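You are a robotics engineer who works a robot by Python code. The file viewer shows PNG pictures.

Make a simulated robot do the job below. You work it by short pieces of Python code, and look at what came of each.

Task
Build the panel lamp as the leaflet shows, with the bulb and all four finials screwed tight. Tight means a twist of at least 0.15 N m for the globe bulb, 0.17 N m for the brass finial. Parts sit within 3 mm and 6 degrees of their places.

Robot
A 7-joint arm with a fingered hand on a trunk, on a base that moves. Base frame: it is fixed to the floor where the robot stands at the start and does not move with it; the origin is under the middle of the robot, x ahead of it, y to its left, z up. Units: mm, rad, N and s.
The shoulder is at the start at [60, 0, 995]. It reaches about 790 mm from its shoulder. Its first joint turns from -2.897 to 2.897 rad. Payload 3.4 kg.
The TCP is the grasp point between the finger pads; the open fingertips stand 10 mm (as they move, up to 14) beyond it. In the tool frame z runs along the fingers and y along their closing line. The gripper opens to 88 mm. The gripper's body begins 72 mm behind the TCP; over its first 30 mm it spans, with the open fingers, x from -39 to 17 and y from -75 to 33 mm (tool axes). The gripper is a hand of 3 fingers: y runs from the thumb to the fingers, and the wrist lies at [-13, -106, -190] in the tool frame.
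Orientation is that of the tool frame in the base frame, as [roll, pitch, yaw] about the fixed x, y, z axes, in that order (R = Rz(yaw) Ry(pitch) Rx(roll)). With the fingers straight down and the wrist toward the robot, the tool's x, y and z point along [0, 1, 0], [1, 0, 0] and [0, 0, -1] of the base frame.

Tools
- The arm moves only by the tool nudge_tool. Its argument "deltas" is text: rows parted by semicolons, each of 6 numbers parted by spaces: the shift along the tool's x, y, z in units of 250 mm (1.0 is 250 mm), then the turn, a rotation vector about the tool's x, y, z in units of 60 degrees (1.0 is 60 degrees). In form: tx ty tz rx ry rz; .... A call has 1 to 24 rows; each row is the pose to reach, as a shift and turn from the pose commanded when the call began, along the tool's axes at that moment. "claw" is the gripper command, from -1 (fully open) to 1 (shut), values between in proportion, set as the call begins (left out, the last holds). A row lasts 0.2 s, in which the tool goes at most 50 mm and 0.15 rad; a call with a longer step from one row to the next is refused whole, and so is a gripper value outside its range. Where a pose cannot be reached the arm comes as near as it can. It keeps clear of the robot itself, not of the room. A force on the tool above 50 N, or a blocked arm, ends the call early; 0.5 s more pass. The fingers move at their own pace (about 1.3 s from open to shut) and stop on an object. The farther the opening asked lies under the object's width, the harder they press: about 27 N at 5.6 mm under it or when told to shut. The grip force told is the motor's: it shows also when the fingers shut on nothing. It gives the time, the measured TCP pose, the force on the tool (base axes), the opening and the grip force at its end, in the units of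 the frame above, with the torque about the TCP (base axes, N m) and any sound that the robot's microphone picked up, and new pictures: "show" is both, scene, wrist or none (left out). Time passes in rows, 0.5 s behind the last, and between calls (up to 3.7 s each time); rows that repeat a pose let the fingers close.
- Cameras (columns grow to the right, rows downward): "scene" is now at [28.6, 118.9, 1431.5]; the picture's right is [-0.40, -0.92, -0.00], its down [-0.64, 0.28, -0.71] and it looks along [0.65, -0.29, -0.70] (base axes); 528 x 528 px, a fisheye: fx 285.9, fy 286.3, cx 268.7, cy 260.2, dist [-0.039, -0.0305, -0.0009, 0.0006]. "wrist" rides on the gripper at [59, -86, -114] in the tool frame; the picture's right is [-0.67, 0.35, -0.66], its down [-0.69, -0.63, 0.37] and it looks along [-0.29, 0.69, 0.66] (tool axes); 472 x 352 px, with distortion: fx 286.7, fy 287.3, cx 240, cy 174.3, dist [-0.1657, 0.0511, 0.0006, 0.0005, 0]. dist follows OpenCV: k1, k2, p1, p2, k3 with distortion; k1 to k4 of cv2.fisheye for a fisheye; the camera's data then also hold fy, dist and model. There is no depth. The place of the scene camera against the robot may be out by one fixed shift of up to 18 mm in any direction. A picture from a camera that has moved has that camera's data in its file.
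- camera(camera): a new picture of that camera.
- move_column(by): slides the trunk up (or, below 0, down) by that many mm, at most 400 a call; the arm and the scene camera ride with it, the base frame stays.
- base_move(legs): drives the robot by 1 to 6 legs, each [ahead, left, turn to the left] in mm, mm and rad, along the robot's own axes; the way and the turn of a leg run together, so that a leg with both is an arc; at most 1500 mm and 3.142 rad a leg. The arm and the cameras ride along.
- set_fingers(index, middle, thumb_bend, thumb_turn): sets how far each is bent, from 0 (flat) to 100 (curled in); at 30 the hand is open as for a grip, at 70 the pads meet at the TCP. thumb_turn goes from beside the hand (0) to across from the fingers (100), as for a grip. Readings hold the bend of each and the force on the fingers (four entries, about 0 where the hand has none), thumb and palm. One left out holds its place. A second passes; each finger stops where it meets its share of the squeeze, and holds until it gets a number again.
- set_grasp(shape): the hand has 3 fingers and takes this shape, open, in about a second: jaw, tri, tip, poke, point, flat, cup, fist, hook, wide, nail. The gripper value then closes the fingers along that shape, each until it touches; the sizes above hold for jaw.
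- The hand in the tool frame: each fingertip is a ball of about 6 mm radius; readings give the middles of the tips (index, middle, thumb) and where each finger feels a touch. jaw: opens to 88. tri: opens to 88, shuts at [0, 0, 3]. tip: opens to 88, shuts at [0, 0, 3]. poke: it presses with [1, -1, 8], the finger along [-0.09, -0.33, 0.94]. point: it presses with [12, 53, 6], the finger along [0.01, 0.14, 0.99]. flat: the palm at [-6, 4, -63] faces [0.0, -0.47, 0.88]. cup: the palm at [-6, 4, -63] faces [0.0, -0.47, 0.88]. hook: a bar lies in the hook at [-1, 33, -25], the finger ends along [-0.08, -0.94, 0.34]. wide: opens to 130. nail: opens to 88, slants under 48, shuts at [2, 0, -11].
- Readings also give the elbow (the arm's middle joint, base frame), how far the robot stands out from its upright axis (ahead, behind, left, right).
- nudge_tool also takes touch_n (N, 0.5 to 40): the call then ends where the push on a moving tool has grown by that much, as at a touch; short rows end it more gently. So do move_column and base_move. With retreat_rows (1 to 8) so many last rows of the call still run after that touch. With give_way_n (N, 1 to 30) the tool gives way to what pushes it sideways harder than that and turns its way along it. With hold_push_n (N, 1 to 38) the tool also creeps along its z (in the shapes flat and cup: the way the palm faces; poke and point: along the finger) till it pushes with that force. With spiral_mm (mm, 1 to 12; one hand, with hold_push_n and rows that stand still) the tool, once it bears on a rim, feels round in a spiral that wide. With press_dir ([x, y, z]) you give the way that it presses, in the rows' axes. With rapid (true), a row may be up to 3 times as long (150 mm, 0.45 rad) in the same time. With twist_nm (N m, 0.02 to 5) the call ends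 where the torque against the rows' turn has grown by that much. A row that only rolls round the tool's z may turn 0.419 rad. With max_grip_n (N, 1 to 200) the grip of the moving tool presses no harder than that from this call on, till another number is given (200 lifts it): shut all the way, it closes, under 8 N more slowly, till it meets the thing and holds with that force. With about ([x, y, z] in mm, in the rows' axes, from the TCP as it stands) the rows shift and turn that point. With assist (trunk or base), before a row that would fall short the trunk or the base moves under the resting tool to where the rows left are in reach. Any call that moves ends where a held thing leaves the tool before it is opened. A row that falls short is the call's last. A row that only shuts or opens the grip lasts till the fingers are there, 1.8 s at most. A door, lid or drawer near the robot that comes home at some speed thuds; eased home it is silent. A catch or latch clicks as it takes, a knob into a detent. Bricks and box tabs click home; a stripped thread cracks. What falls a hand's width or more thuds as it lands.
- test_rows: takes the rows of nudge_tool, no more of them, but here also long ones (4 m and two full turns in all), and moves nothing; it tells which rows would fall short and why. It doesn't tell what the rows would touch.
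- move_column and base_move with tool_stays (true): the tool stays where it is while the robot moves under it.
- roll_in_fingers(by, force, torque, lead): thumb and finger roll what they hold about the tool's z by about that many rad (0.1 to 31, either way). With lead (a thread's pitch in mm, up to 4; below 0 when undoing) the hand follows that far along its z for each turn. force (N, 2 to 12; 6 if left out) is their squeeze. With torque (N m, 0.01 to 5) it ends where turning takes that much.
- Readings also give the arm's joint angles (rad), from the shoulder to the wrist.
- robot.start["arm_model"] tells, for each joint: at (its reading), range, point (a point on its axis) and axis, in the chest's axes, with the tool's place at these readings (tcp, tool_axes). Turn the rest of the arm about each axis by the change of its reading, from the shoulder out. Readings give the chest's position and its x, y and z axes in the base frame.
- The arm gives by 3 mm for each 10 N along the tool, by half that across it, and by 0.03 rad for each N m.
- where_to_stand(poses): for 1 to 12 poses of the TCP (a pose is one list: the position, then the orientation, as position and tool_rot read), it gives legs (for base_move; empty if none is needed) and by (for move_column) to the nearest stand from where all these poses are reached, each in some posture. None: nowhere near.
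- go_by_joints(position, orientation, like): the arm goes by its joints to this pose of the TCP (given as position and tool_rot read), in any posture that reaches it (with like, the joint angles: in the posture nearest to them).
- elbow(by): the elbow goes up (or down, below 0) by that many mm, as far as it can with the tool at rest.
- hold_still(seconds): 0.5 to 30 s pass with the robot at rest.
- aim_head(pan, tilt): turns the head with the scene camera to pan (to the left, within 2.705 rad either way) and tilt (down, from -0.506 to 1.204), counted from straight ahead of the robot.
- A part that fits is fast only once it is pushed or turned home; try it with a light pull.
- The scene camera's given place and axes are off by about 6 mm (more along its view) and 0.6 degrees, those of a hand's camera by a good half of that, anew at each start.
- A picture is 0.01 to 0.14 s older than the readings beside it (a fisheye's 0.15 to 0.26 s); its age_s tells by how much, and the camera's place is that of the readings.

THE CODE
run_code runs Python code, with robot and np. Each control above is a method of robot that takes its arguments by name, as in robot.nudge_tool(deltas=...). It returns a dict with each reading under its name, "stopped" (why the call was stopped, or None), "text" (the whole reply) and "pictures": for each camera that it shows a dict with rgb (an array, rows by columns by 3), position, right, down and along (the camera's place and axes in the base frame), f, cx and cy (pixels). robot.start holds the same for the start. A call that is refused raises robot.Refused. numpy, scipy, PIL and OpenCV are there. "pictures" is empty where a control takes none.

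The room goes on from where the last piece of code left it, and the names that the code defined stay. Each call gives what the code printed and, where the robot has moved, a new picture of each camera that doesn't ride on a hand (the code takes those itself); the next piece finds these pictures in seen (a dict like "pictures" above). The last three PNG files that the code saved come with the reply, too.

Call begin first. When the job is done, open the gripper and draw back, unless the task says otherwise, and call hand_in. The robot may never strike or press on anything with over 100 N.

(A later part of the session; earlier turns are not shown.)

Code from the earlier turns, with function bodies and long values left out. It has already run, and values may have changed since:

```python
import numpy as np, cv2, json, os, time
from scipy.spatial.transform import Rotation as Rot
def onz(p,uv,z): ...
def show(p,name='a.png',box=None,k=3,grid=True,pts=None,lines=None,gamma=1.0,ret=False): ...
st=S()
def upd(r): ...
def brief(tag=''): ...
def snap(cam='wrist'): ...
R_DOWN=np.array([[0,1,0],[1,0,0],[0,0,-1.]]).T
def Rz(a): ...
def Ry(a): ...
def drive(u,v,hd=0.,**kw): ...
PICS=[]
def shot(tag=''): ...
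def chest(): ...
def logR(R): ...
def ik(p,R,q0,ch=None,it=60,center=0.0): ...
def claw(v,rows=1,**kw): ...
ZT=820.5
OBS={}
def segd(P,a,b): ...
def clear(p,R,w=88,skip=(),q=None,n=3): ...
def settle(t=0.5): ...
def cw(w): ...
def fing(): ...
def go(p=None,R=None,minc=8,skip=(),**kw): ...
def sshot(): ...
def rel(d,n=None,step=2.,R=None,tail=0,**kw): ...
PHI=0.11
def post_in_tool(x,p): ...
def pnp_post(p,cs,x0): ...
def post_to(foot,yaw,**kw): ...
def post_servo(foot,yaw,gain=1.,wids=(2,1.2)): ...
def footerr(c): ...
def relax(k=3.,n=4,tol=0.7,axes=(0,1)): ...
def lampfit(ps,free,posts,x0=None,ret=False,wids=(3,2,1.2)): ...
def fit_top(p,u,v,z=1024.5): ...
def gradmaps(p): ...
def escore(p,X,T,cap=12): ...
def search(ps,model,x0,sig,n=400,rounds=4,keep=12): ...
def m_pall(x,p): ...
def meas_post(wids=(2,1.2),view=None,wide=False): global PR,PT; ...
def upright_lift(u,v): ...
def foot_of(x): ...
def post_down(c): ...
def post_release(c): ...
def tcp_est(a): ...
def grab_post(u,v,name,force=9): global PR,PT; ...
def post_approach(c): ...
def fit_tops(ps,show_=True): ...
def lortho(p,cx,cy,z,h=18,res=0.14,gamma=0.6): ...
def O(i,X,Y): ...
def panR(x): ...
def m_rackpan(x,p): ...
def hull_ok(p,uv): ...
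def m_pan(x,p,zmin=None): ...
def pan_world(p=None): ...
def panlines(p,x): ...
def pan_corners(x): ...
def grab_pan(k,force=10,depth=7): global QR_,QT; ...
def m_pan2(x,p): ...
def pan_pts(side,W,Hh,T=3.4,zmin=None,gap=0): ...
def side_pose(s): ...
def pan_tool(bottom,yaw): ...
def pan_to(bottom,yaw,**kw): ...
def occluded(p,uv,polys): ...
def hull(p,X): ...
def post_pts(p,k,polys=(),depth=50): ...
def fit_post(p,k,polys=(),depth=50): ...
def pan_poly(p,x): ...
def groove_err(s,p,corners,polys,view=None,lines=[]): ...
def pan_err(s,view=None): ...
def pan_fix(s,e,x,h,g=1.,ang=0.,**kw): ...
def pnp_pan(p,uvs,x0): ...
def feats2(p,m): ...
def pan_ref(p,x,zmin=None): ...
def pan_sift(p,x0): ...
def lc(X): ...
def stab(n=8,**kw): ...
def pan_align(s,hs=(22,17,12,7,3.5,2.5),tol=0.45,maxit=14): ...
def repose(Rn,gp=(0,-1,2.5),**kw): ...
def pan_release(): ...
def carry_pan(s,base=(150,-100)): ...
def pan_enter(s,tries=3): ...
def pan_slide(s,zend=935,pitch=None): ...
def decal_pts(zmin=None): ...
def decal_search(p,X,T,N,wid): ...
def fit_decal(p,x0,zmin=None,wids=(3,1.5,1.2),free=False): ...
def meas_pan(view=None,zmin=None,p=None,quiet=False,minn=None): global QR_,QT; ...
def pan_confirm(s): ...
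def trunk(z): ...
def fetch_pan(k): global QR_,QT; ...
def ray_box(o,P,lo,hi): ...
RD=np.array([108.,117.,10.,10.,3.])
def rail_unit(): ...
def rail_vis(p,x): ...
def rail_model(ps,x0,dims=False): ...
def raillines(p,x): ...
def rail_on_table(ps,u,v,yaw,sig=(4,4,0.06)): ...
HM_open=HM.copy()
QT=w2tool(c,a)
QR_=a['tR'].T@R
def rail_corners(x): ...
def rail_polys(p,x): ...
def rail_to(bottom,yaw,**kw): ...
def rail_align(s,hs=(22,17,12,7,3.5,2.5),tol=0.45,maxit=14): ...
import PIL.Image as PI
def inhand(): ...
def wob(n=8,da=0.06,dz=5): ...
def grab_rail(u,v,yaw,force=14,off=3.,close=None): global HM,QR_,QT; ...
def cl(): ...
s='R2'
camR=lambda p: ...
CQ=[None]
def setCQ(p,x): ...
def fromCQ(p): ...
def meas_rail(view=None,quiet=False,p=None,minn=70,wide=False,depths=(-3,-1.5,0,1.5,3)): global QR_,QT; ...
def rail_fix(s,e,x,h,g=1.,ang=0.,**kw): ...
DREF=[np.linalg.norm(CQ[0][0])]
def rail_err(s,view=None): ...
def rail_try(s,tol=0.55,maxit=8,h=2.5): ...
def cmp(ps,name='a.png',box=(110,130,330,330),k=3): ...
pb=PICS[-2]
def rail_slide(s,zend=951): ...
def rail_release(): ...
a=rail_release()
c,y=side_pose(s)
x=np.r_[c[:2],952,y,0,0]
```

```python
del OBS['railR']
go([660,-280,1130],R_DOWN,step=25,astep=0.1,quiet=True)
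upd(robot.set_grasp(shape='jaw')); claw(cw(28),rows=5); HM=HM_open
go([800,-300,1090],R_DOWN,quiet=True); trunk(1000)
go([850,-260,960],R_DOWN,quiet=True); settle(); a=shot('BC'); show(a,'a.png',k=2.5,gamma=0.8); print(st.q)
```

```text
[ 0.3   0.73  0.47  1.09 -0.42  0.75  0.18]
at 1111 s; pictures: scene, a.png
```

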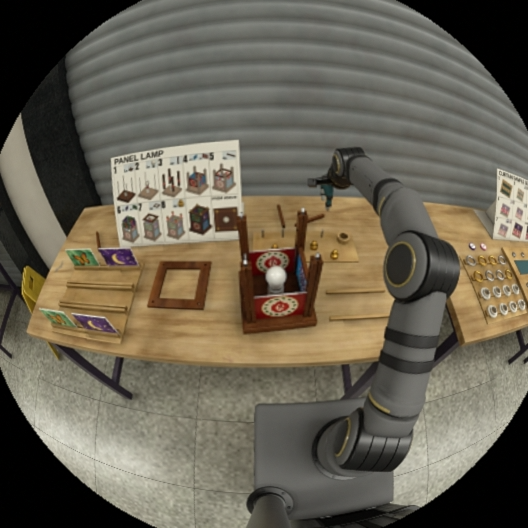

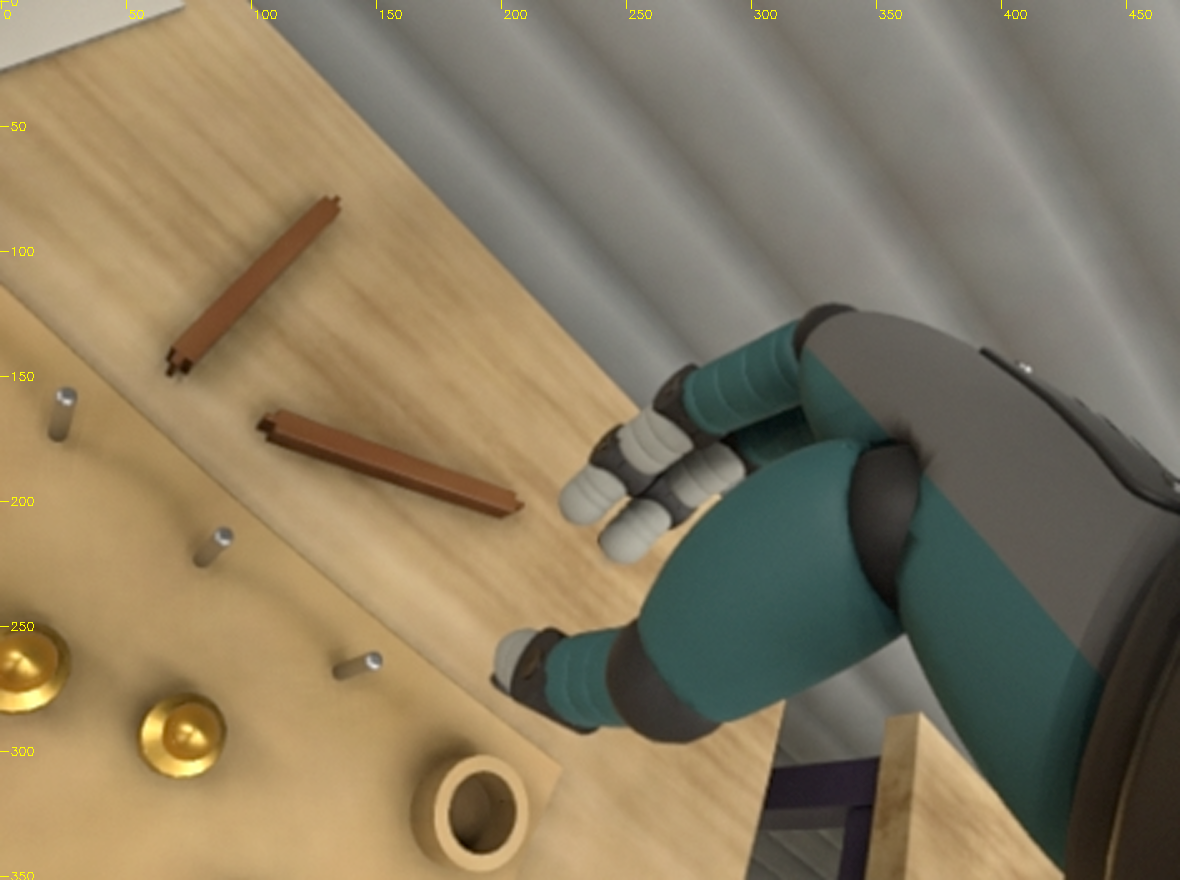

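```python
def rail_from_px(a,p1,p2):
    e=onz(a,[p1,p2],ZT+10); d=e[0]-e[1]; yaw0=(np.arctan2(d[1],d[0])-np.pi/2+np.pi/2)%np.pi-np.pi/2; c0=e.mean(0)
    x,info=rail_on_table([a],c0[0],c0[1],yaw0); print(x,info); return x
xB=rail_from_px(a,(68,141),(135,79)); xC=rail_from_px(a,(105,168),(208,200))
show(a,'a.png',box=(50,60,230,220),k=6,lines=raillines(a,xB)+raillines(a,xC))
print(OBS['leafR'],OBS['leafT'])
def armclear(pts):
    F=np.array([pts[5]+(pts[3]-pts[5])*t for t in np.linspace(0,1,8)]+[pts[3]+(pts[1]-pts[3])*t for t in np.linspace(0,1,8)]); r=np.r_[np.linspace(45,55,8),np.full(8,62)]
    return min((round(float((segd(F,a_,b_)-r-rr).min())),k) for k,(a_,b_,rr) in OBS.items())
def stands(p,R,chs,q0=None):
    for ch in chs:
        q,e,pts=ik(p,R,st.q if q0 is None else q0,ch=ch,center=0.02)
        print(ch,'e %.3f'%e,q,'reach %.0f'%np.linalg.norm(pts[5]-pts[1]),armclear(pts),clear(p,R,28)[0])
print('C'); stands(np.r_[xC[:2],831],Rz(xC[3])@R_DOWN,[(194,-260,1000),(194,-330,1000),(255,-165,1000),(255,-165,950),(300,-165,1110)])
for yw in (xB[3],xB[3]+np.pi*(1 if xB[3]<0 else -1)):
    print('B',yw); stands(np.r_[xB[:2],831],Rz(yw)@R_DOWN,[(255,-165,1000),(300,-165,1110),(340,-165,1110),(360,-165,1110)])
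```

```text
[ 952.83 -142.29  830.5    -1.44    0.      0.  ] (162, 0.13)
[ 930.51 -236.83  830.5     0.47    0.      0.  ] (180, 0.1)
(array([843.18, -27.08, 827.54]), array([ 996.86,  -19.2 , 1084.55]), 4) (array([ 985.41,  407.24, 1069.84]), array([ 996.86,  -19.2 , 1084.55]), 4)
C
(194, -260, 1000) e 0.062 [ 0.26  1.36  0.82  0.49 -0.52  0.86 -0.49] reach 571 (45, 'postFR') (78, 'fin2', 28)
(194, -330, 1000) e 0.059 [ 0.12  1.37  0.81  0.45 -0.59  0.84 -0.36] reach 572 (76, 'postFR') (78, 'fin2', 28)
(255, -165, 1000) e 0.000 [ 0.59  1.15  0.78  0.93 -0.34  0.73 -0.66] reach 542 (29, 'postFR') (78, 'fin2', 28)
(255, -165, 950) e 0.000 [ 0.58  1.08  0.78  0.88 -0.31  0.83 -0.64] reach 546 (19, 'postFR') (78, 'fin2', 28)
(300, -165, 1110) e 0.000 [ 0.73  1.25  0.78  1.24 -0.46  0.42 -0.65] reach 506 (74, 'rodFR') (78, 'fin2', 28)
B -1.4412707115691914
(255, -165, 1000) e 0.174 [-0.22  1.26 -0.07  0.52 -0.55  1.42  1.74] reach 570 (-21, 'postBL') (-21, 'leafR', 27)
(300, -165, 1110) e 0.055 [-0.26  1.43 -0.14  0.55 -0.52  1.27  1.86] reach 568 (-1, 'rodBL') (-21, 'leafR', 27)
(340, -165, 1110) e 0.000 [-0.32  1.27 -0.18  0.86 -0.52  1.16  1.94] reach 548 (-17, 'leafR') (-21, 'leafR', 27)
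(360, -165, 1110) e 0.000 [-0.35  1.18 -0.19  1.05 -0.53  1.08  2.  ] reach 529 (-16, 'leafR') (-21, 'leafR', 27)
B 1.7003219420206017
(255, -165, 1000) e 0.314 [ 0.32  1.4   0.97  0.44 -0.35  1.53 -1.67] reach 572 (-45, 'postFR') (87, 'leafR', 9)
(300, -165, 1110) e 0.183 [ 0.16  1.71  1.04  0.04 -0.43  1.57 -1.86] reach 572 (-43, 'rodFR') (87, 'leafR', 9)
(340, -165, 1110) e 0.053 [ 0.21  1.69  1.05  0.14 -0.45  1.55 -1.85] reach 574 (-37, 'postBR') (87, 'leafR', 9)
(360, -165, 1110) e 0.000 [ 0.37  1.6   1.05  0.49 -0.46  1.41 -1.79] reach 571 (-22, 'rodFR') (87, 'leafR', 9)
at 1111 s; pictures: a.png
```

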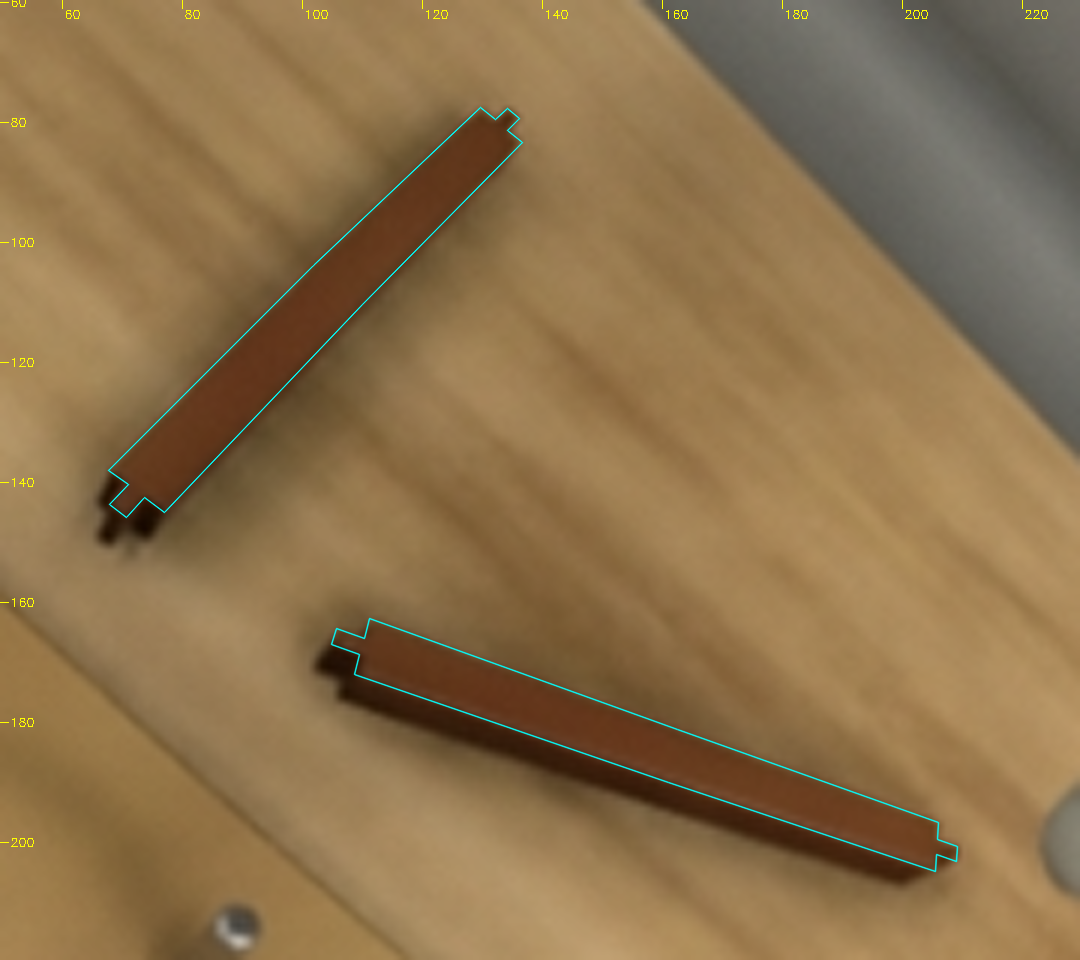

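```python
for i,v in enumerate((-84,-144,-204,-264)): OBS['pin%d'%i]=(np.r_[850,v,826.],np.r_[850,v,847.],4)
OBS['collar']=(np.r_[835,-329,828.],np.r_[835,-329,832.],20)
go([760,-290,1050],R_DOWN,quiet=True); upd(robot.move_column(by=112)); print(chest()); brief()
drive(180,-160); drive(255,-160)
sc_=sshot(); upd(robot.aim_head(pan=0,tilt=1.2)); p2=snap('scene'); upd(robot.aim_head(pan=0,tilt=0.85)); show(p2,'a.png',k=2); brief()
```

```text
(array([ 180.23, -257.43, 1111.8 ]), -0.0020000000000000018)
 p [ 759.9 -289.7 1160.1] z [ 0.    0.01 -1.  ] y [1. 0. 0.] F [ 0.8  0.8 -0.1] M [0.02 0.01 0.  ] w 28.0 gf 0.2 stop None
base [ 180.17 -159.34   -0.  ] None
base [ 255.97 -156.96   -0.  ] None
 p [ 834.3 -188.3 1162.1] z [ 0.01 -0.   -1.  ] y [1.   0.   0.01] F [-0.1 -0.1 -0.1] M [ 0.01 -0.01  0.01] w 28.0 gf 0.1 stop None
at 1119 s; pictures: scene, a.png
```

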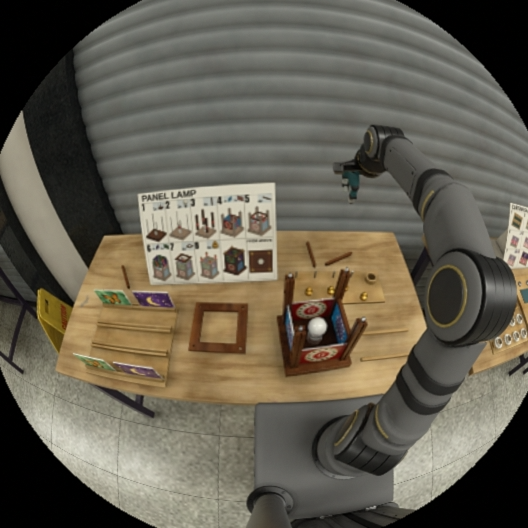

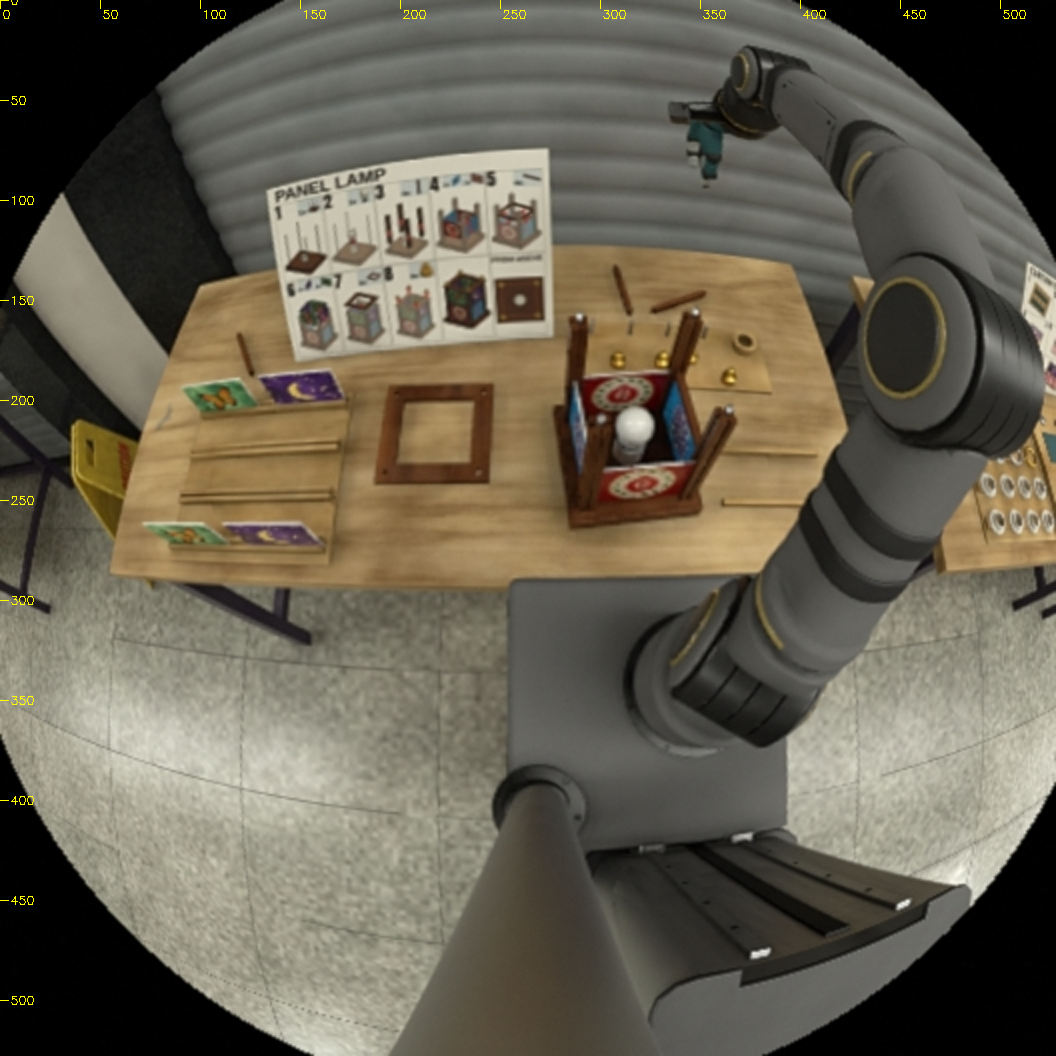

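```python
def pathik(poses,ch=None,q0=None,n=8):
    q=st.q if q0 is None else q0; p0,R0=st.p,st.R; worst=(999,'')
    if ch is not None: p0=p0+np.array(ch[:3])-chest()[0]
    for p1,R1 in poses:
        w=logR(R1@R0.T)
        for t in np.linspace(0,1,n+1)[1:]:
            q,e,pts=ik(p0+(np.array(p1)-p0)*t,Rot.from_rotvec(w*t).as_matrix()@R0,q,ch=ch); worst=min(worst,armclear(pts))
        p0,R0=np.array(p1),R1
    return q,round(e,3),worst,round(np.linalg.norm(pts[5]-pts[1]))
RC=Rz(xC[3])@R_DOWN
for ch in (None,(290,-160,1112)):
    print('C',ch,pathik([(np.r_[xC[:2],950],RC),(np.r_[xC[:2],830],RC)],ch))
dB=Rz(xB[3])@[0,1,0]; print(dB)
for ch in ((290,-160,1112),(320,-160,1112)):
  for yw in (1.2,1.45,1.7):
    for lean in (0,0.2):
        R=Rz(yw)@R_DOWN@Ry(-lean); P=np.r_[xB[:2],831]-dB*42
        print(ch,yw,lean,R[:,2],pathik([(P+[0,0,120],R),(P,R)],ch),clear(P,R,28)[0])
```

```text
C None (array([ 0.55,  1.38,  0.7 ,  0.84, -0.28,  0.58, -0.8 ]), np.float64(0.0), (48, 'rodFR'), 550)
C (290, -160, 1112) (array([ 0.66,  1.25,  0.69,  1.15, -0.27,  0.44, -0.79]), np.float64(0.0), (69, 'rodFR'), 517)
[0.99 0.13 0.  ]
(290, -160, 1112) 1.2 0 [ 0.  0. -1.] (array([ 0.51,  1.43,  0.84,  0.85, -0.23,  0.94, -1.42]), np.float64(0.0), (28, 'rodFR'), 549) (46, 'pin1', 11)
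(290, -160, 1112) 1.2 0.2 [ 0.19 -0.07 -0.98] (array([ 0.64,  1.32,  0.87,  1.19, -0.31,  0.61, -1.46]), np.float64(0.0), (39, 'postBR'), 512) (40, 'pin1', 13)
(290, -160, 1112) 1.45 0 [ 0.  0. -1.] (array([ 0.28,  1.64,  0.87,  0.26, -0.24,  1.35, -1.68]), np.float64(0.0), (-40, 'rodFR'), 575) (49, 'pin0', 5)
(290, -160, 1112) 1.45 0.2 [ 0.2  -0.02 -0.98] (array([ 0.58,  1.41,  0.91,  0.97, -0.29,  0.88, -1.72]), np.float64(0.0), (38, 'rodFR'), 538) (45, 'pin0', 5)
(290, -160, 1112) 1.7 0 [ 0.  0. -1.] (array([ 0.37,  1.55,  0.86,  0.51, -0.28,  1.38, -1.83]), np.float64(0.098), (-12, 'rodFR'), 570) (43, 'pin0', 5)
(290, -160, 1112) 1.7 0.2 [ 0.2   0.03 -0.98] (array([ 0.45,  1.53,  0.93,  0.62, -0.29,  1.19, -1.95]), np.float64(0.0), (1, 'rodFR'), 565) (39, 'pin0', 5)
(320, -160, 1112) 1.2 0 [ 0.  0. -1.] (array([ 0.63,  1.32,  0.83,  1.13, -0.22,  0.81, -1.42]), np.float64(0.0), (44, 'rodFR'), 520) (46, 'pin1', 11)
(320, -160, 1112) 1.2 0.2 [ 0.19 -0.07 -0.98] (array([ 0.72,  1.24,  0.86,  1.39, -0.28,  0.52, -1.46]), np.float64(0.0), (51, 'postBR'), 483) (40, 'pin1', 13)
(320, -160, 1112) 1.45 0 [ 0.  0. -1.] (array([ 0.54,  1.42,  0.85,  0.88, -0.23,  1.08, -1.62]), np.float64(0.0), (22, 'rodFR'), 546) (49, 'pin0', 5)
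(320, -160, 1112) 1.45 0.2 [ 0.2  -0.02 -0.98] (array([ 0.69,  1.32,  0.89,  1.21, -0.27,  0.77, -1.71]), np.float64(0.0), (50, 'rodFR'), 509) (45, 'pin0', 5)
(320, -160, 1112) 1.7 0 [ 0.  0. -1.] (array([ 0.36,  1.56,  0.86,  0.48, -0.27,  1.4 , -1.84]), np.float64(0.0), (-19, 'rodFR'), 571) (43, 'pin0', 5)
(320, -160, 1112) 1.7 0.2 [ 0.2   0.03 -0.98] (array([ 0.61,  1.41,  0.91,  0.99, -0.28,  1.03, -1.93]), np.float64(0.0), (32, 'rodFR'), 536) (39, 'pin0', 5)
at 1119 s; pictures: none, as the robot has not moved
```

```python
def cl():
    upd(robot.set_fingers(index=64,middle=64,thumb_bend=64))
    upd(robot.set_fingers(index=69.5,middle=68.5,thumb_bend=70.5))
go(np.r_[xC[:2]-[20,0],1060],RC,quiet=True); print(st.q, armclear(ik(st.p,st.R,st.q)[2]))
go(np.r_[xC[:2],930],RC,quiet=True); print(st.q, armclear(ik(st.p,st.R,st.q)[2]), chest())
a=grab_rail(xC[0],xC[1],xC[3],force=40,close=cl); print(st.q, armclear(ik(st.p,st.R,st.q)[2]))
rel([0,0,16],step=4); fing(); CQ[0]=None; meas_rail('a.png')
def inhand():
    p,x=meas_rail(quiet=True); e=Rot.from_matrix(R_DOWN@QR_).as_euler('ZYX'); return np.r_[CQ[0][0],e]
wob(6,da=0.05,dz=3)
```

```text
[ 0.61  0.91  0.72  0.93 -0.17  0.93 -0.66] (131, 'rodFR')
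[ 0.56  1.15  0.67  0.92 -0.2   0.7  -0.74] (90, 'rodFR') (array([ 256.67, -157.86, 1110.5 ]), -0.0010000000000000009)
[ 931.68 -235.62  830.5     0.47    0.      0.  ] (126, 0.16)
 p [ 931.1 -232.6  830.5] z [-0.01  0.   -1.  ] y [ 0.9   0.45 -0.01] F [0.6 0.5 1. ] M [-0.01 -0.07 -0.04] w 28.1 gf 0.0 stop stopped in row 14: the force on the tool changed by as much as was asked; the commanded pose now lies on the row's line, as far along as the tool got
w 2.5 gf 13.0 tips [[4.2, 7.7, 3.3], [-9.4, 8.5, 2.3], [0.6, -8.7, 2.6]] ff [8.4, 4.6, 0.0, 0.1, 13.0, 0.0] bend [67.0, 68.0, 70.0, 100.0]
 p [ 931.7 -231.6  830.3] z [-0.01  0.   -1.  ] y [ 0.9   0.44 -0.01] F [0.7 1.1 0.1] M [ 0.01  0.02 -0.01] w 2.5 gf 13.0 stop None
[ 0.51  1.38  0.64  0.82 -0.2   0.59 -0.81] (45, 'rodFR')
w 2.5 gf 13.6 tips [[4.2, 7.7, 3.3], [-9.4, 8.5, 2.3], [0.6, -8.7, 2.6]] ff [8.3, 4.7, 0.0, 0.0, 13.0, 0.0] bend [67.0, 68.0, 70.0, 100.0]
top [ 932.66 -236.03  846.77] yaw 0.452 lean 0.028 roll -0.045 | cam [ -3.72  32.02 151.46] (121, 0.11) 5.32 5.32 NEW
yaw [-0.008, -0.009, -0.008, -0.009, -0.008, -0.009]
std [0.02 0.01 0.03 0.05 0.05 0.08 0.  ] mean [ -3.67  32.04 151.38  -0.87   2.17  -4.73   2.5 ]
w 2.5 gf 12.9 tips [[4.2, 7.7, 3.3], [-9.4, 8.5, 2.3], [0.6, -8.7, 2.6]] ff [8.2, 4.8, 0.1, 0.1, 13.1, 0.0] bend [67.0, 68.0, 70.0, 100.0]
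at 1138 s; pictures: scene, a.png
```

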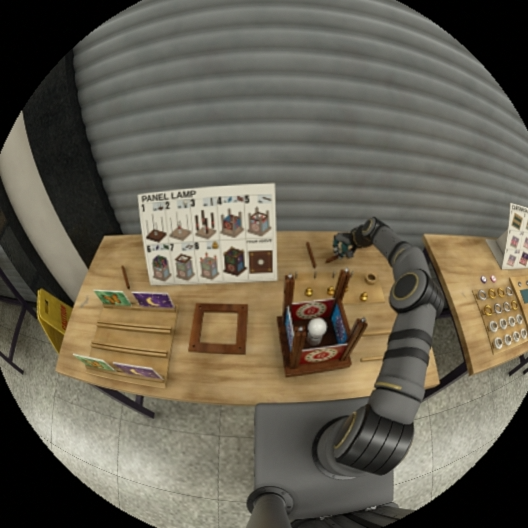

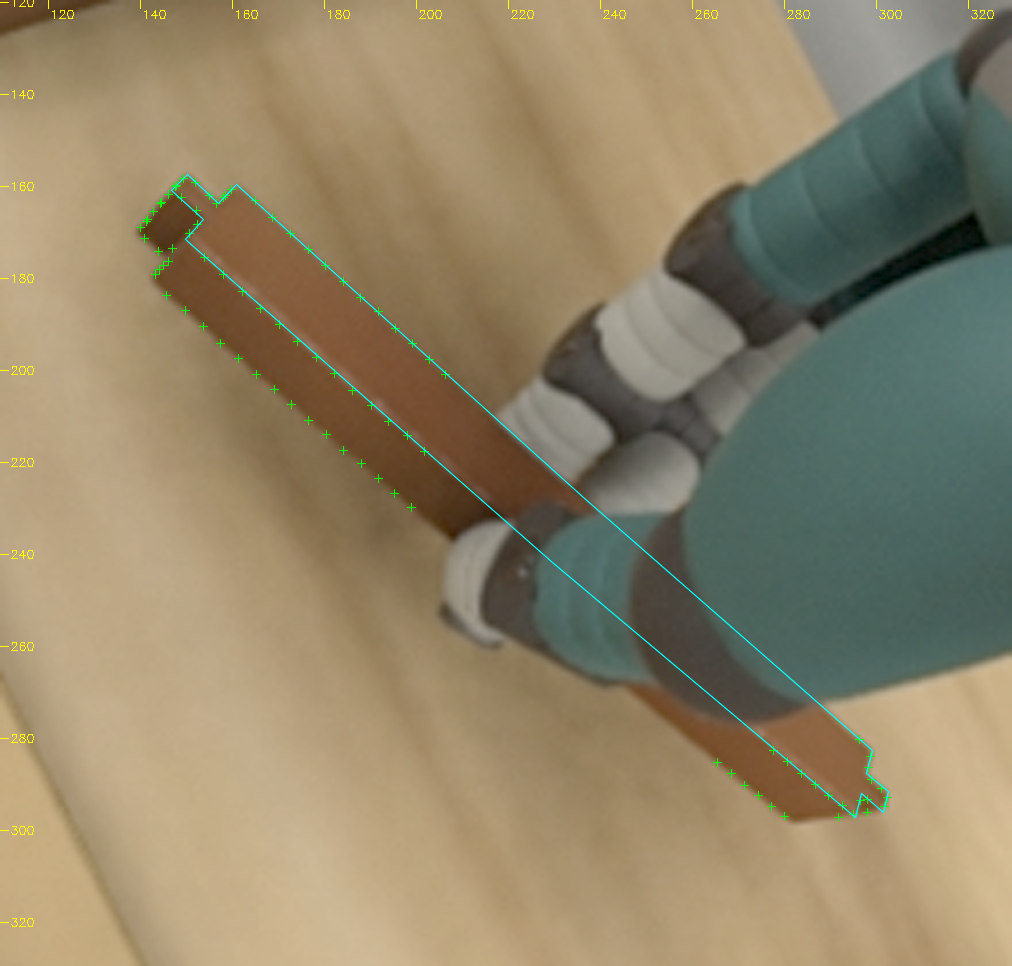

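```python
DREF[0]=np.linalg.norm(CQ[0][0])
go(np.r_[st.p[:2],930],quiet=True); go([880,-250,1120],quiet=True); go([780,-250,1130],Rz(PHI)@R_DOWN,quiet=True); meas_rail()
drive(150,-100); trunk(1000); meas_rail(); fing()
for s in ('B','F','L2'):
    c,y=side_pose(s)
    for pit in (-0.05,0,0.05,0.08):
        R=Rz(y)@Ry(pit)@QR_.T; P=c+[0,0,950]-R@QT; print(s,pit,R[:,2],clear(P,R,16,q=st.q))
```

```text
top [ 779.75 -252.89 1130.95] yaw 0.098 lean 0.021 roll -0.053 | cam [ -3.36  32.   151.42] (120, 0.11) 4.65 4.65 track
base [151.59 -98.67   0.  ] None
top [ 674.25 -197.38 1131.4 ] yaw 0.097 lean 0.026 roll -0.058 | cam [ -3.22  32.01 151.18] (120, 0.11) 4.83 4.78 track
w 2.6 gf 12.7 tips [[4.2, 7.7, 3.3], [-9.4, 8.5, 2.3], [0.6, -8.7, 2.6]] ff [7.9, 4.7, 0.0, 0.0, 12.8, 0.1] bend [67.0, 69.0, 70.0, 100.0]
B -0.05 [ 0.07  0.06 -1.  ] [(6, 'rodFL', 29), (12, 'postFL', 28), (14, 'postBR', 16)]
B 0 [ 0.02  0.06 -1.  ] [(14, 'postBR', 17), (15, 'rodFL', 29), (20, 'postFL', 28)]
B 0.05 [-0.03  0.05 -1.  ] [(13, 'postBR', 17), (23, 'rodFL', 29), (24, 'rodBR', 17)]
B 0.08 [-0.06  0.05 -1.  ] [(13, 'postBR', 17), (24, 'rodBR', 17), (27, 'bulb', 2)]
F -0.05 [ 0.07  0.06 -1.  ] [(14, 'postFR', 16), (19, 'bulb', 4), (25, 'rodFR', 16)]
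F 0 [ 0.02  0.06 -1.  ] [(14, 'postFR', 17), (18, 'bulb', 4), (25, 'rodFR', 17)]
F 0.05 [-0.03  0.05 -1.  ] [(13, 'postFR', 17), (17, 'bulb', 4), (24, 'rodFR', 17)]
F 0.08 [-0.06  0.05 -1.  ] [(13, 'postFR', 17), (17, 'bulb', 4), (24, 'rodFR', 17)]
L2 -0.05 [ 0.06 -0.07 -1.  ] [(14, 'postFL', 16), (20, 'bulb', 4), (25, 'rodFL', 16)]
L2 0 [ 0.06 -0.02 -1.  ] [(14, 'postFL', 17), (19, 'bulb', 4), (25, 'rodFL', 17)]
L2 0.05 [ 0.05  0.03 -1.  ] [(13, 'postFL', 17), (18, 'bulb', 4), (24, 'rodFL', 17)]
L2 0.08 [ 0.05  0.06 -1.  ] [(13, 'postFL', 17), (17, 'bulb', 4), (24, 'rodFL', 17)]
at 1146 s; pictures: scene
```

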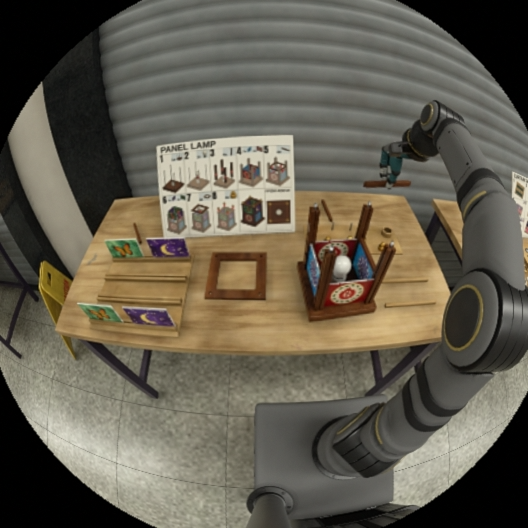

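```python
def rail_to(bottom,yaw,lean=0.,**kw):
    R=Rz(yaw)@Ry(lean)@QR_.T; return go(np.array(bottom,float)+[0,0,RD[3]]-R@QT,R,**kw)
s='B'; c,y=side_pose(s)
rail_to(c+[0,0,1100],y,0.02,step=25,astep=0.1,quiet=True); meas_rail(); print(st.q)
rail_to(c+[0,0,1075],y,0.02,step=25,quiet=True); settle()
e,x=rail_align(s,hs=(20,13,7,4),maxit=5,tol=0.8)
e,x=rail_err(s,'a.png'); brief()
```

```text
top [ 688.53 -110.15 1109.77] yaw 0.113 lean 0.023 roll 0.000 | cam [ -3.25  32.06 151.3 ] (115, 0.09) 5.39 5.41 track
[ 0.77  0.17  0.76  1.41  0.04  0.97 -0.17]
top [ 688.52 -109.96 1084.96] yaw 0.105 lean 0.019 roll -0.000 | cam [ -3.3   31.97 151.31] (120, 0.12) 5.39 5.34 track
  normal -1.05 -1.74 along 0.96 height 30.4 30.4 [(119, 0.22), array([ 1.3, -0.4]), (143, 0.27), array([ 1.4, -0.9])]
top [ 689.63 -110.39 1074.67] yaw 0.110 lean 0.021 roll -0.005 | cam [ -3.38  31.97 151.25] (116, 0.11) 5.19 5.13 track
  normal 0.18 -0.15 along -0.07 height 19.8 20.4 [(113, 0.22), array([0.8, 0.1]), (124, 0.26), array([ 0.9, -0.7])]
top [ 689.76 -110.82 1066.81] yaw 0.109 lean 0.024 roll -0.004 | cam [ -3.32  32.07 151.41] (112, 0.1) 5.15 5.13 track
  normal 0.64 0.35 along -0.37 height 12.1 12.6 [(109, 0.26), array([ 0.3, -0.1]), (118, 0.18), array([ 0.5, -0.7])]
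top [ 689.07 -109.72 1061.96] yaw 0.109 lean 0.027 roll -0.005 | cam [ -3.32  32.1  151.53] (114, 0.12) 5.24 5.26 track
  normal 0.14 -0.37 along -0.08 height 7.3 7.9 [(99, 0.16), array([0.2, 1. ]), (110, 0.19), array([0.5, 0. ])]
top [ 689.56 -110.54 1058.48] yaw 0.119 lean 0.028 roll -0.004 | cam [ -3.35  32.04 151.6 ] (119, 0.1) 4.96 4.96 track
  normal -0.12 0.91 along -0.22 height 3.9 4.3 [(103, 0.28), array([ 0.4, -0.5]), (91, 0.19), array([0.3, 0. ])]
top [ 689.06 -109.12 1057.77] yaw 0.111 lean 0.026 roll -0.003 | cam [ -3.34  32.03 151.58] (107, 0.11) 4.69 4.96 track
  normal -0.67 -0.75 along 0.99 height 3.2 3.6 [(98, 0.22), array([1. , 0.5]), (101, 0.23), array([ 1.1, -0.2])]
top [ 689.06 -109.11 1057.77] yaw 0.111 lean 0.026 roll -0.003 | cam [ -3.35  32.02 151.59] (107, 0.12) 4.67 4.96 track
  normal -0.68 -0.77 along 1.00 height 3.2 3.6 [(99, 0.22), array([1. , 0.5]), (101, 0.21), array([ 1.1, -0.2])]
 p [ 688.4 -105.4 1057.4] z [-0.    0.06 -1.  ] y [0.99 0.12 0.01] F [ 0.2 -0.3 -1.2] M [-0.    0.03 -0.01] w 2.6 gf 12.7 stop None
at 1153 s; pictures: scene, a.png
```

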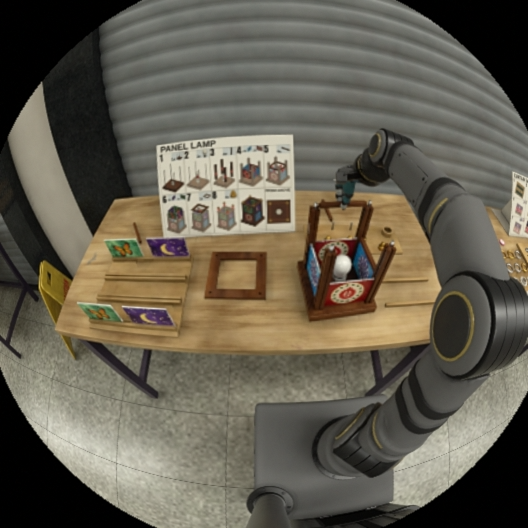

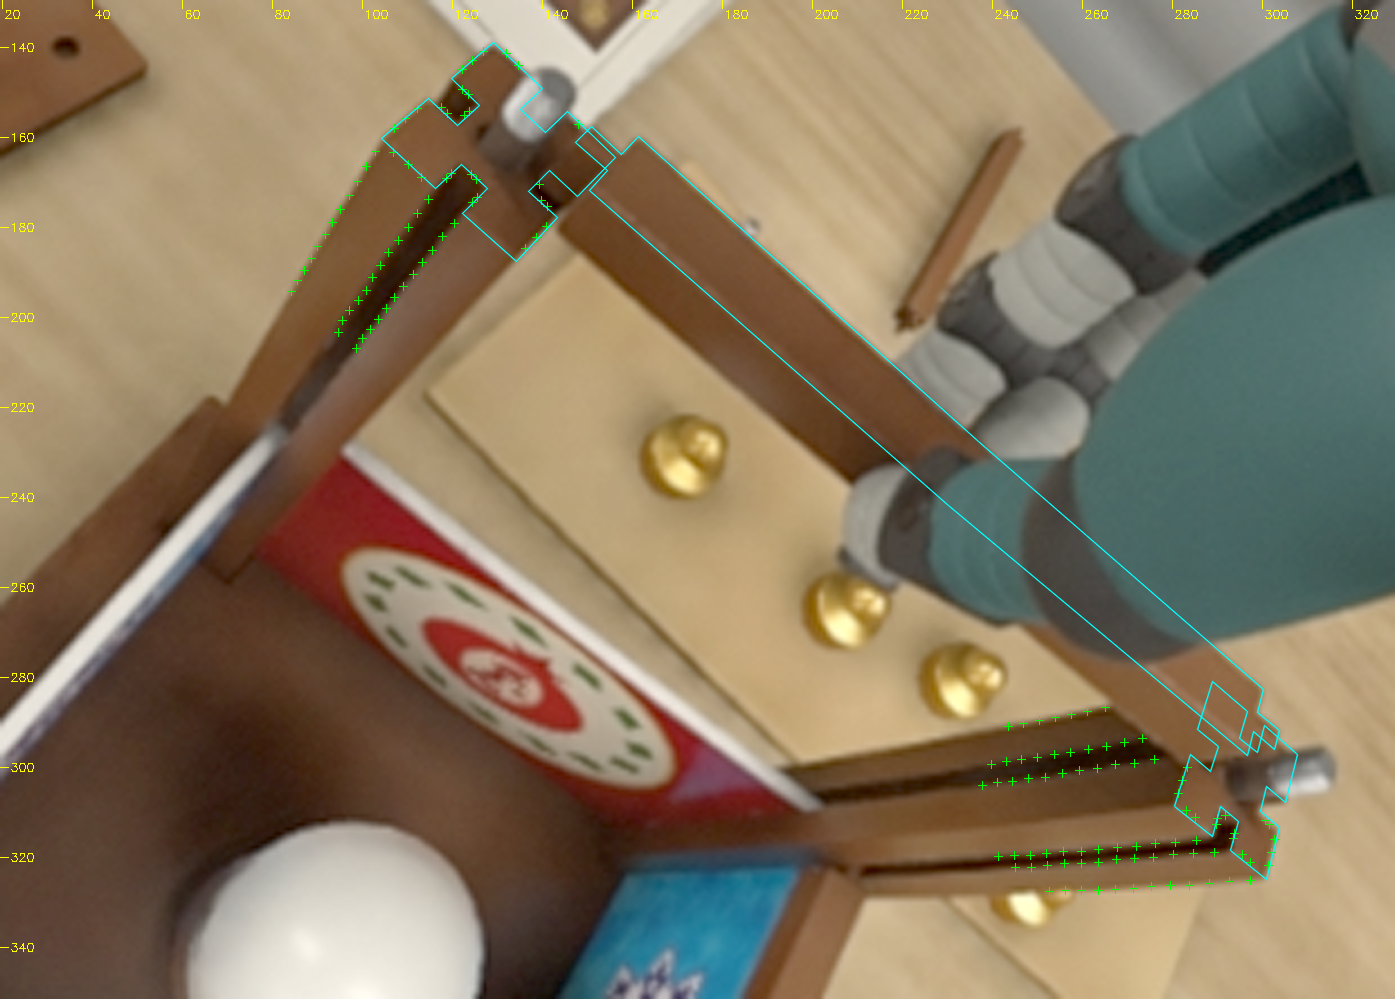

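```python
def rail_try(s,tol=0.5,maxit=8,h=2.5):
    e,x=rail_err(s)
    for it in range(maxit):
        if np.abs(e[:,0]).max()<tol and abs(e[:,1].mean())<0.6 and e[:,2].max()<h+1.5 and abs(e[0,2]-e[1,2])<1.5: break
        rail_fix(s,e,x,h,0.8,0.5); e,x=rail_err(s)
    pb=PICS[-1]; sv=CQ[0]
    r=rel([0,0,-e[:,2].max()-4.5],step=1,touch_n=2); brief(); a=shot(); m=None
    return pb,a,r
pb,a,r=rail_try(s); fing(); cmp([pb,a])
```

```text
top [ 689.04 -109.1  1057.78] yaw 0.111 lean 0.025 roll -0.003 | cam [ -3.36  32.02 151.56] (108, 0.11) 4.69 5.02 track
  normal -0.68 -0.72 along 0.99 height 3.2 3.6 [(97, 0.21), array([1. , 0.5]), (99, 0.23), array([ 1.1, -0.2])]
top [ 689.05 -110.26 1057.14] yaw 0.110 lean 0.029 roll -0.004 | cam [ -3.34  32.05 151.57] (116, 0.11) 4.94 5.07 track
  normal -0.07 -0.07 along -0.03 height 2.5 3.0 [(103, 0.2), array([0.3, 0. ]), (93, 0.22), array([ 0.3, -0.2])]
 p [ 688.1 -106.3 1050.5] z [ 0.    0.05 -1.  ] y [0.99 0.12 0.01] F [0.9 0.2 0.5] M [ 0.   -0.03  0.  ] w 2.6 gf 12.7 stop None
w 2.6 gf 12.7 tips [[4.2, 7.7, 3.3], [-9.4, 8.5, 2.3], [-1.2, -9.3, 2.9]] ff [8.0, 4.8, 0.1, 0.0, 12.8, 0.0] bend [67.0, 69.0, 70.0, 100.0]
at 1156 s; pictures: scene, a.png
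```

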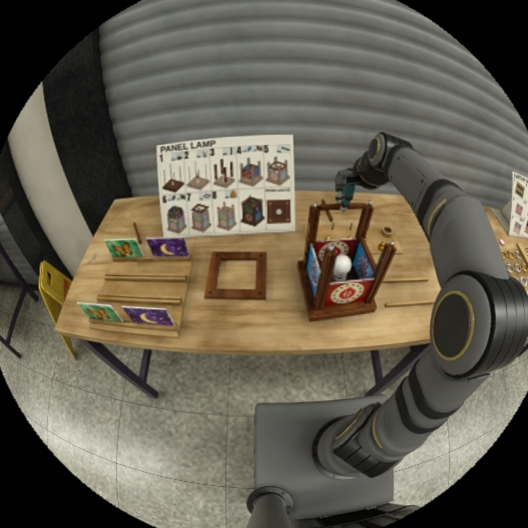

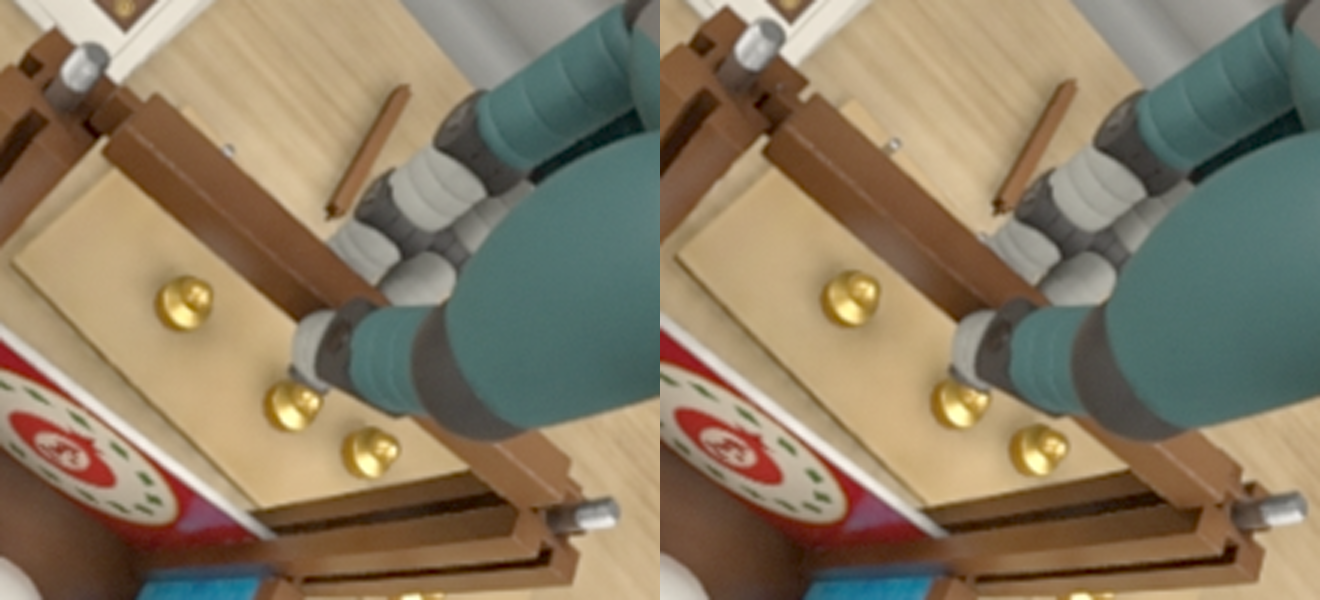

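```python
r=rel([0,0,-10],step=1,touch_n=2.5); brief(); a=shot(); cmp([pb,a],'b.png')
if not r.get('stopped'): print(rail_slide(s))
```

```text
p [ 688.7 -106.7 1040.3] z [ 0.    0.05 -1.  ] y [0.99 0.12 0.01] F [ 0.2 -0.2  0.5] M [-0.02 -0.02  0.02] w 2.6 gf 13.0 stop None
relaxed [ 0.22 -0.12  0.28] [ 688.96 -106.48 1040.5 ]
[(13, 'postBR', 17), (18, 'rodFL', 29), (23, 'postFL', 28)]
 p [ 688.2 -106.2 1009.2] z [-0.    0.05 -1.  ] y [0.99 0.12 0.01] F [0.2 0.4 0. ] M [ 0.01 -0.03  0.03] w 2.6 gf 12.5 stop None
relaxed [-0.07  0.42  0.  ] [ 687.86 -106.17 1009.5 ]
 p [ 688.  -106.5  980.1] z [ 0.    0.05 -1.  ] y [0.99 0.12 0.01] F [-0.1  0.5  0.3] M [ 0.01 -0.01 -0.02] w 2.6 gf 13.1 stop None
relaxed [-0.01 -0.   -0.36] [ 688.11 -105.21  978.8 ]
 p [ 689.4 -106.4  961.3] z [ 0.    0.05 -1.  ] y [0.99 0.12 0.01] F [0.  0.7 0. ] M [ 0.03 -0.03  0.02] w 2.6 gf 13.0 stop None
relaxed [ 0.09  0.04 -0.08] [ 689.24 -106.36  961.  ]
 p [ 688.8 -104.9  952.5] z [ 0.    0.05 -1.  ] y [0.99 0.12 0.01] F [ 0.8 -0.2  0.8] M [-0.01 -0.    0.01] w 2.6 gf 12.9 stop stopped in row 15: the force on the tool changed by as much as was asked; the commanded pose now lies on the row's line, as far along as the tool got
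w 2.6 gf 12.9 tips [[4.2, 7.7, 3.3], [-9.4, 8.5, 2.3], [-1.2, -9.3, 2.9]] ff [8.2, 5.2, 0.1, 0.1, 13.2, 0.0] bend [68.0, 69.0, 70.0, 100.0]
True
at 1172 s; pictures: scene, b.png, a.png
```

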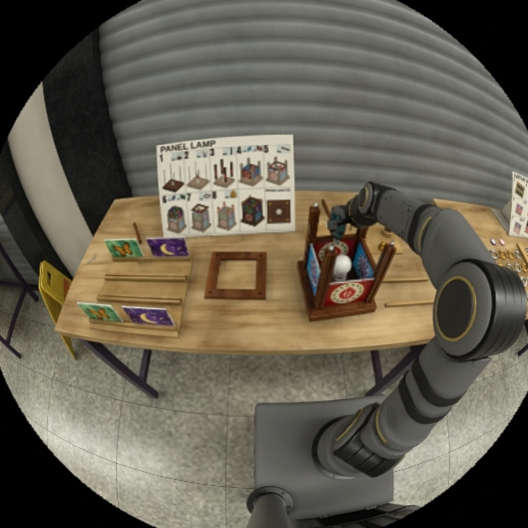

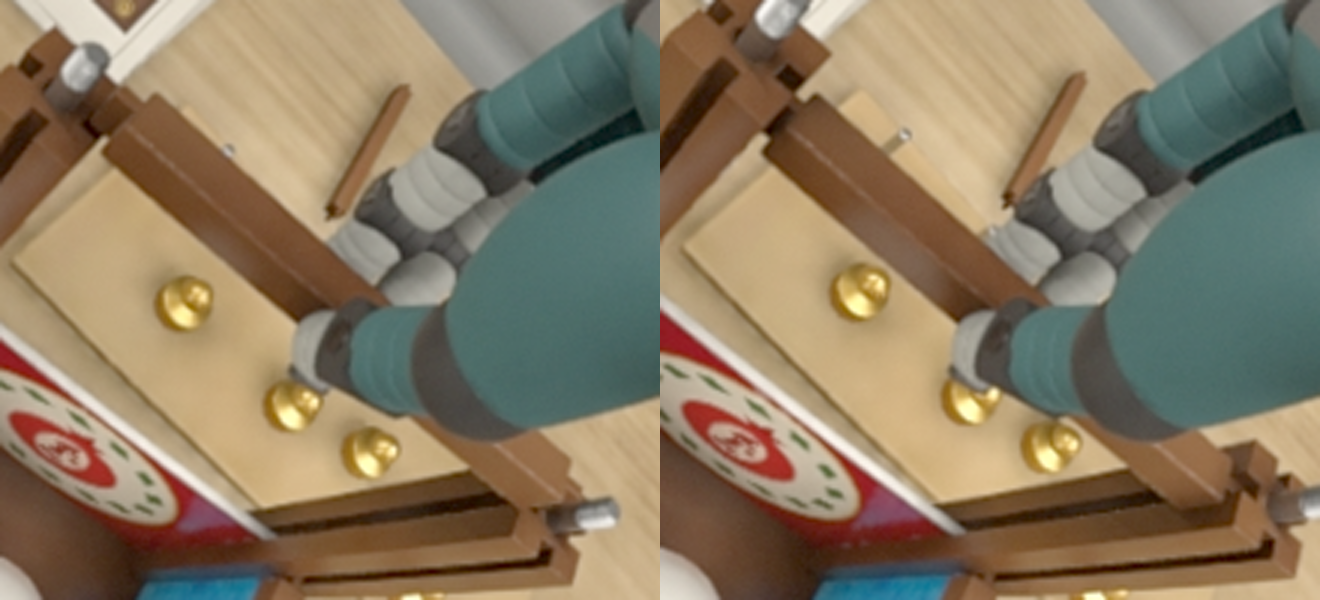

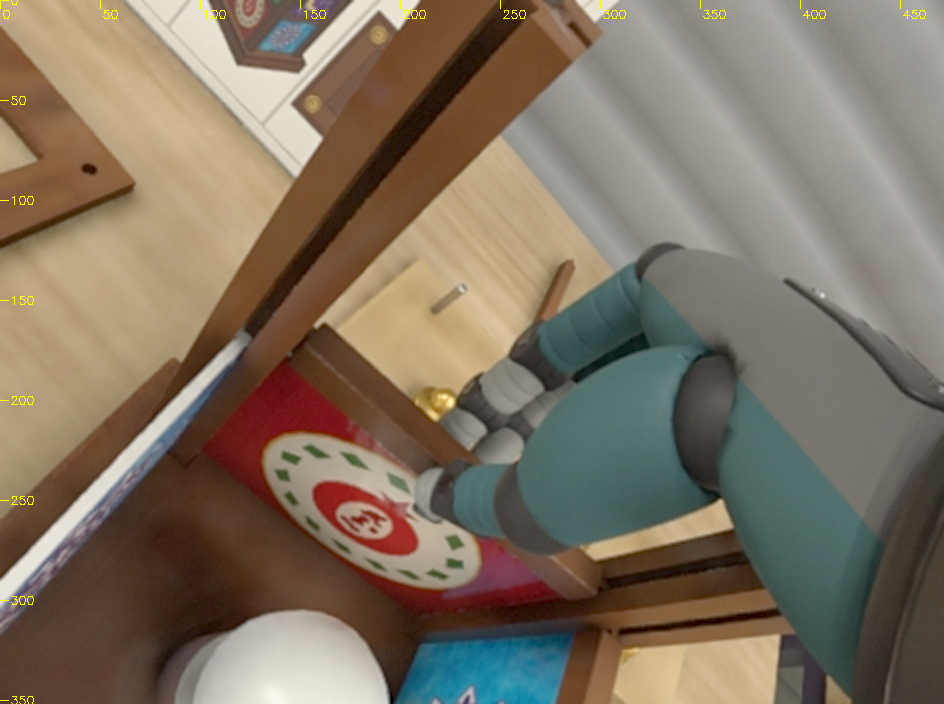

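```python
a=rail_release(); x=np.r_[c[:2],952,y,0,0]; show(a,'b.png',k=2,gamma=0.6,lines=raillines(a,x))
upd(robot.set_grasp(shape='jaw')); claw(cw(28),rows=5); HM=HM_open
upd(robot.move_column(by=1113-chest()[0][2])); print(chest()); brief()
drive(250,-158); r=drive(315,-158,touch_n=8); print(r['text'][:300]); brief()
R=Rz(1.45)@R_DOWN@Ry(-0.1); P=np.r_[xB[:2],831]-dB*42
print(pathik([(np.r_[P[:2]+[-20,-30],1100],R),(P+[0,0,120],R),(P,R)]),clear(P,R,28))
```

```text
w 20.5 gf 0.1 tips [[5.5, 16.5, 4.2], [-9.2, 15.9, 4.1], [-3.0, -18.2, 2.9]] ff [0.1, 0.0, 0.1, 0.0, 0.0, 0.0] bend [59.0, 60.0, 60.0, 100.0]
 p [ 688.8 -106.4  952.8] z [-0.    0.05 -1.  ] y [0.99 0.12 0.01] F [-0.2  1.   0.3] M [ 0.01 -0.02  0.01] w 20.5 gf 0.1 stop None
(array([ 149.77, -101.59, 1111.3 ]), 0.0030000000000000027)
 p [ 688.5 -105.8 1241.5] z [-0.    0.05 -1.  ] y [0.99 0.12 0.  ] F [-0.5 -0.2  0.1] M [ 0.01  0.02 -0.01] w 29.7 gf 0.1 stop None
base [ 246.53 -163.16    0.  ] None
base [ 320.57 -149.81    0.  ] None
clock: 1185.8
position: [730.0, -476.4, 1242.2]
tool_rot: [3.134, -0.053, 1.303]
force: [-0.8, 0.1, 0.8]
moment: [0.0, -0.02, 0.0]
grip_width: 29.7
gripper_force: 0.1
shape: jaw
bend: [57.0, 57.0, 57.0, 100.0]
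finger forces: [0.0, 0.0, 0.0, 0.0, 0.0, 0.0]
fingertips: [[5.4, 20.0, 2.9], [-9.8, 19.5, 
 p [ 857.  -159.7 1242.2] z [ 0.    0.05 -1.  ] y [0.99 0.12 0.01] F [-0.8 -0.2  0.8] M [ 0.01 -0.02  0.  ] w 29.7 gf 0.1 stop None
(array([ 0.57,  1.33,  0.77,  1.03, -0.11,  0.93, -1.74]), np.float64(0.0), (36, 'rodFR'), 531) [(47, 'pin0', 5), (50, 'pin1', 12), (50, 'pin2', 12)]
at 1186 s; pictures: scene, b.png
```

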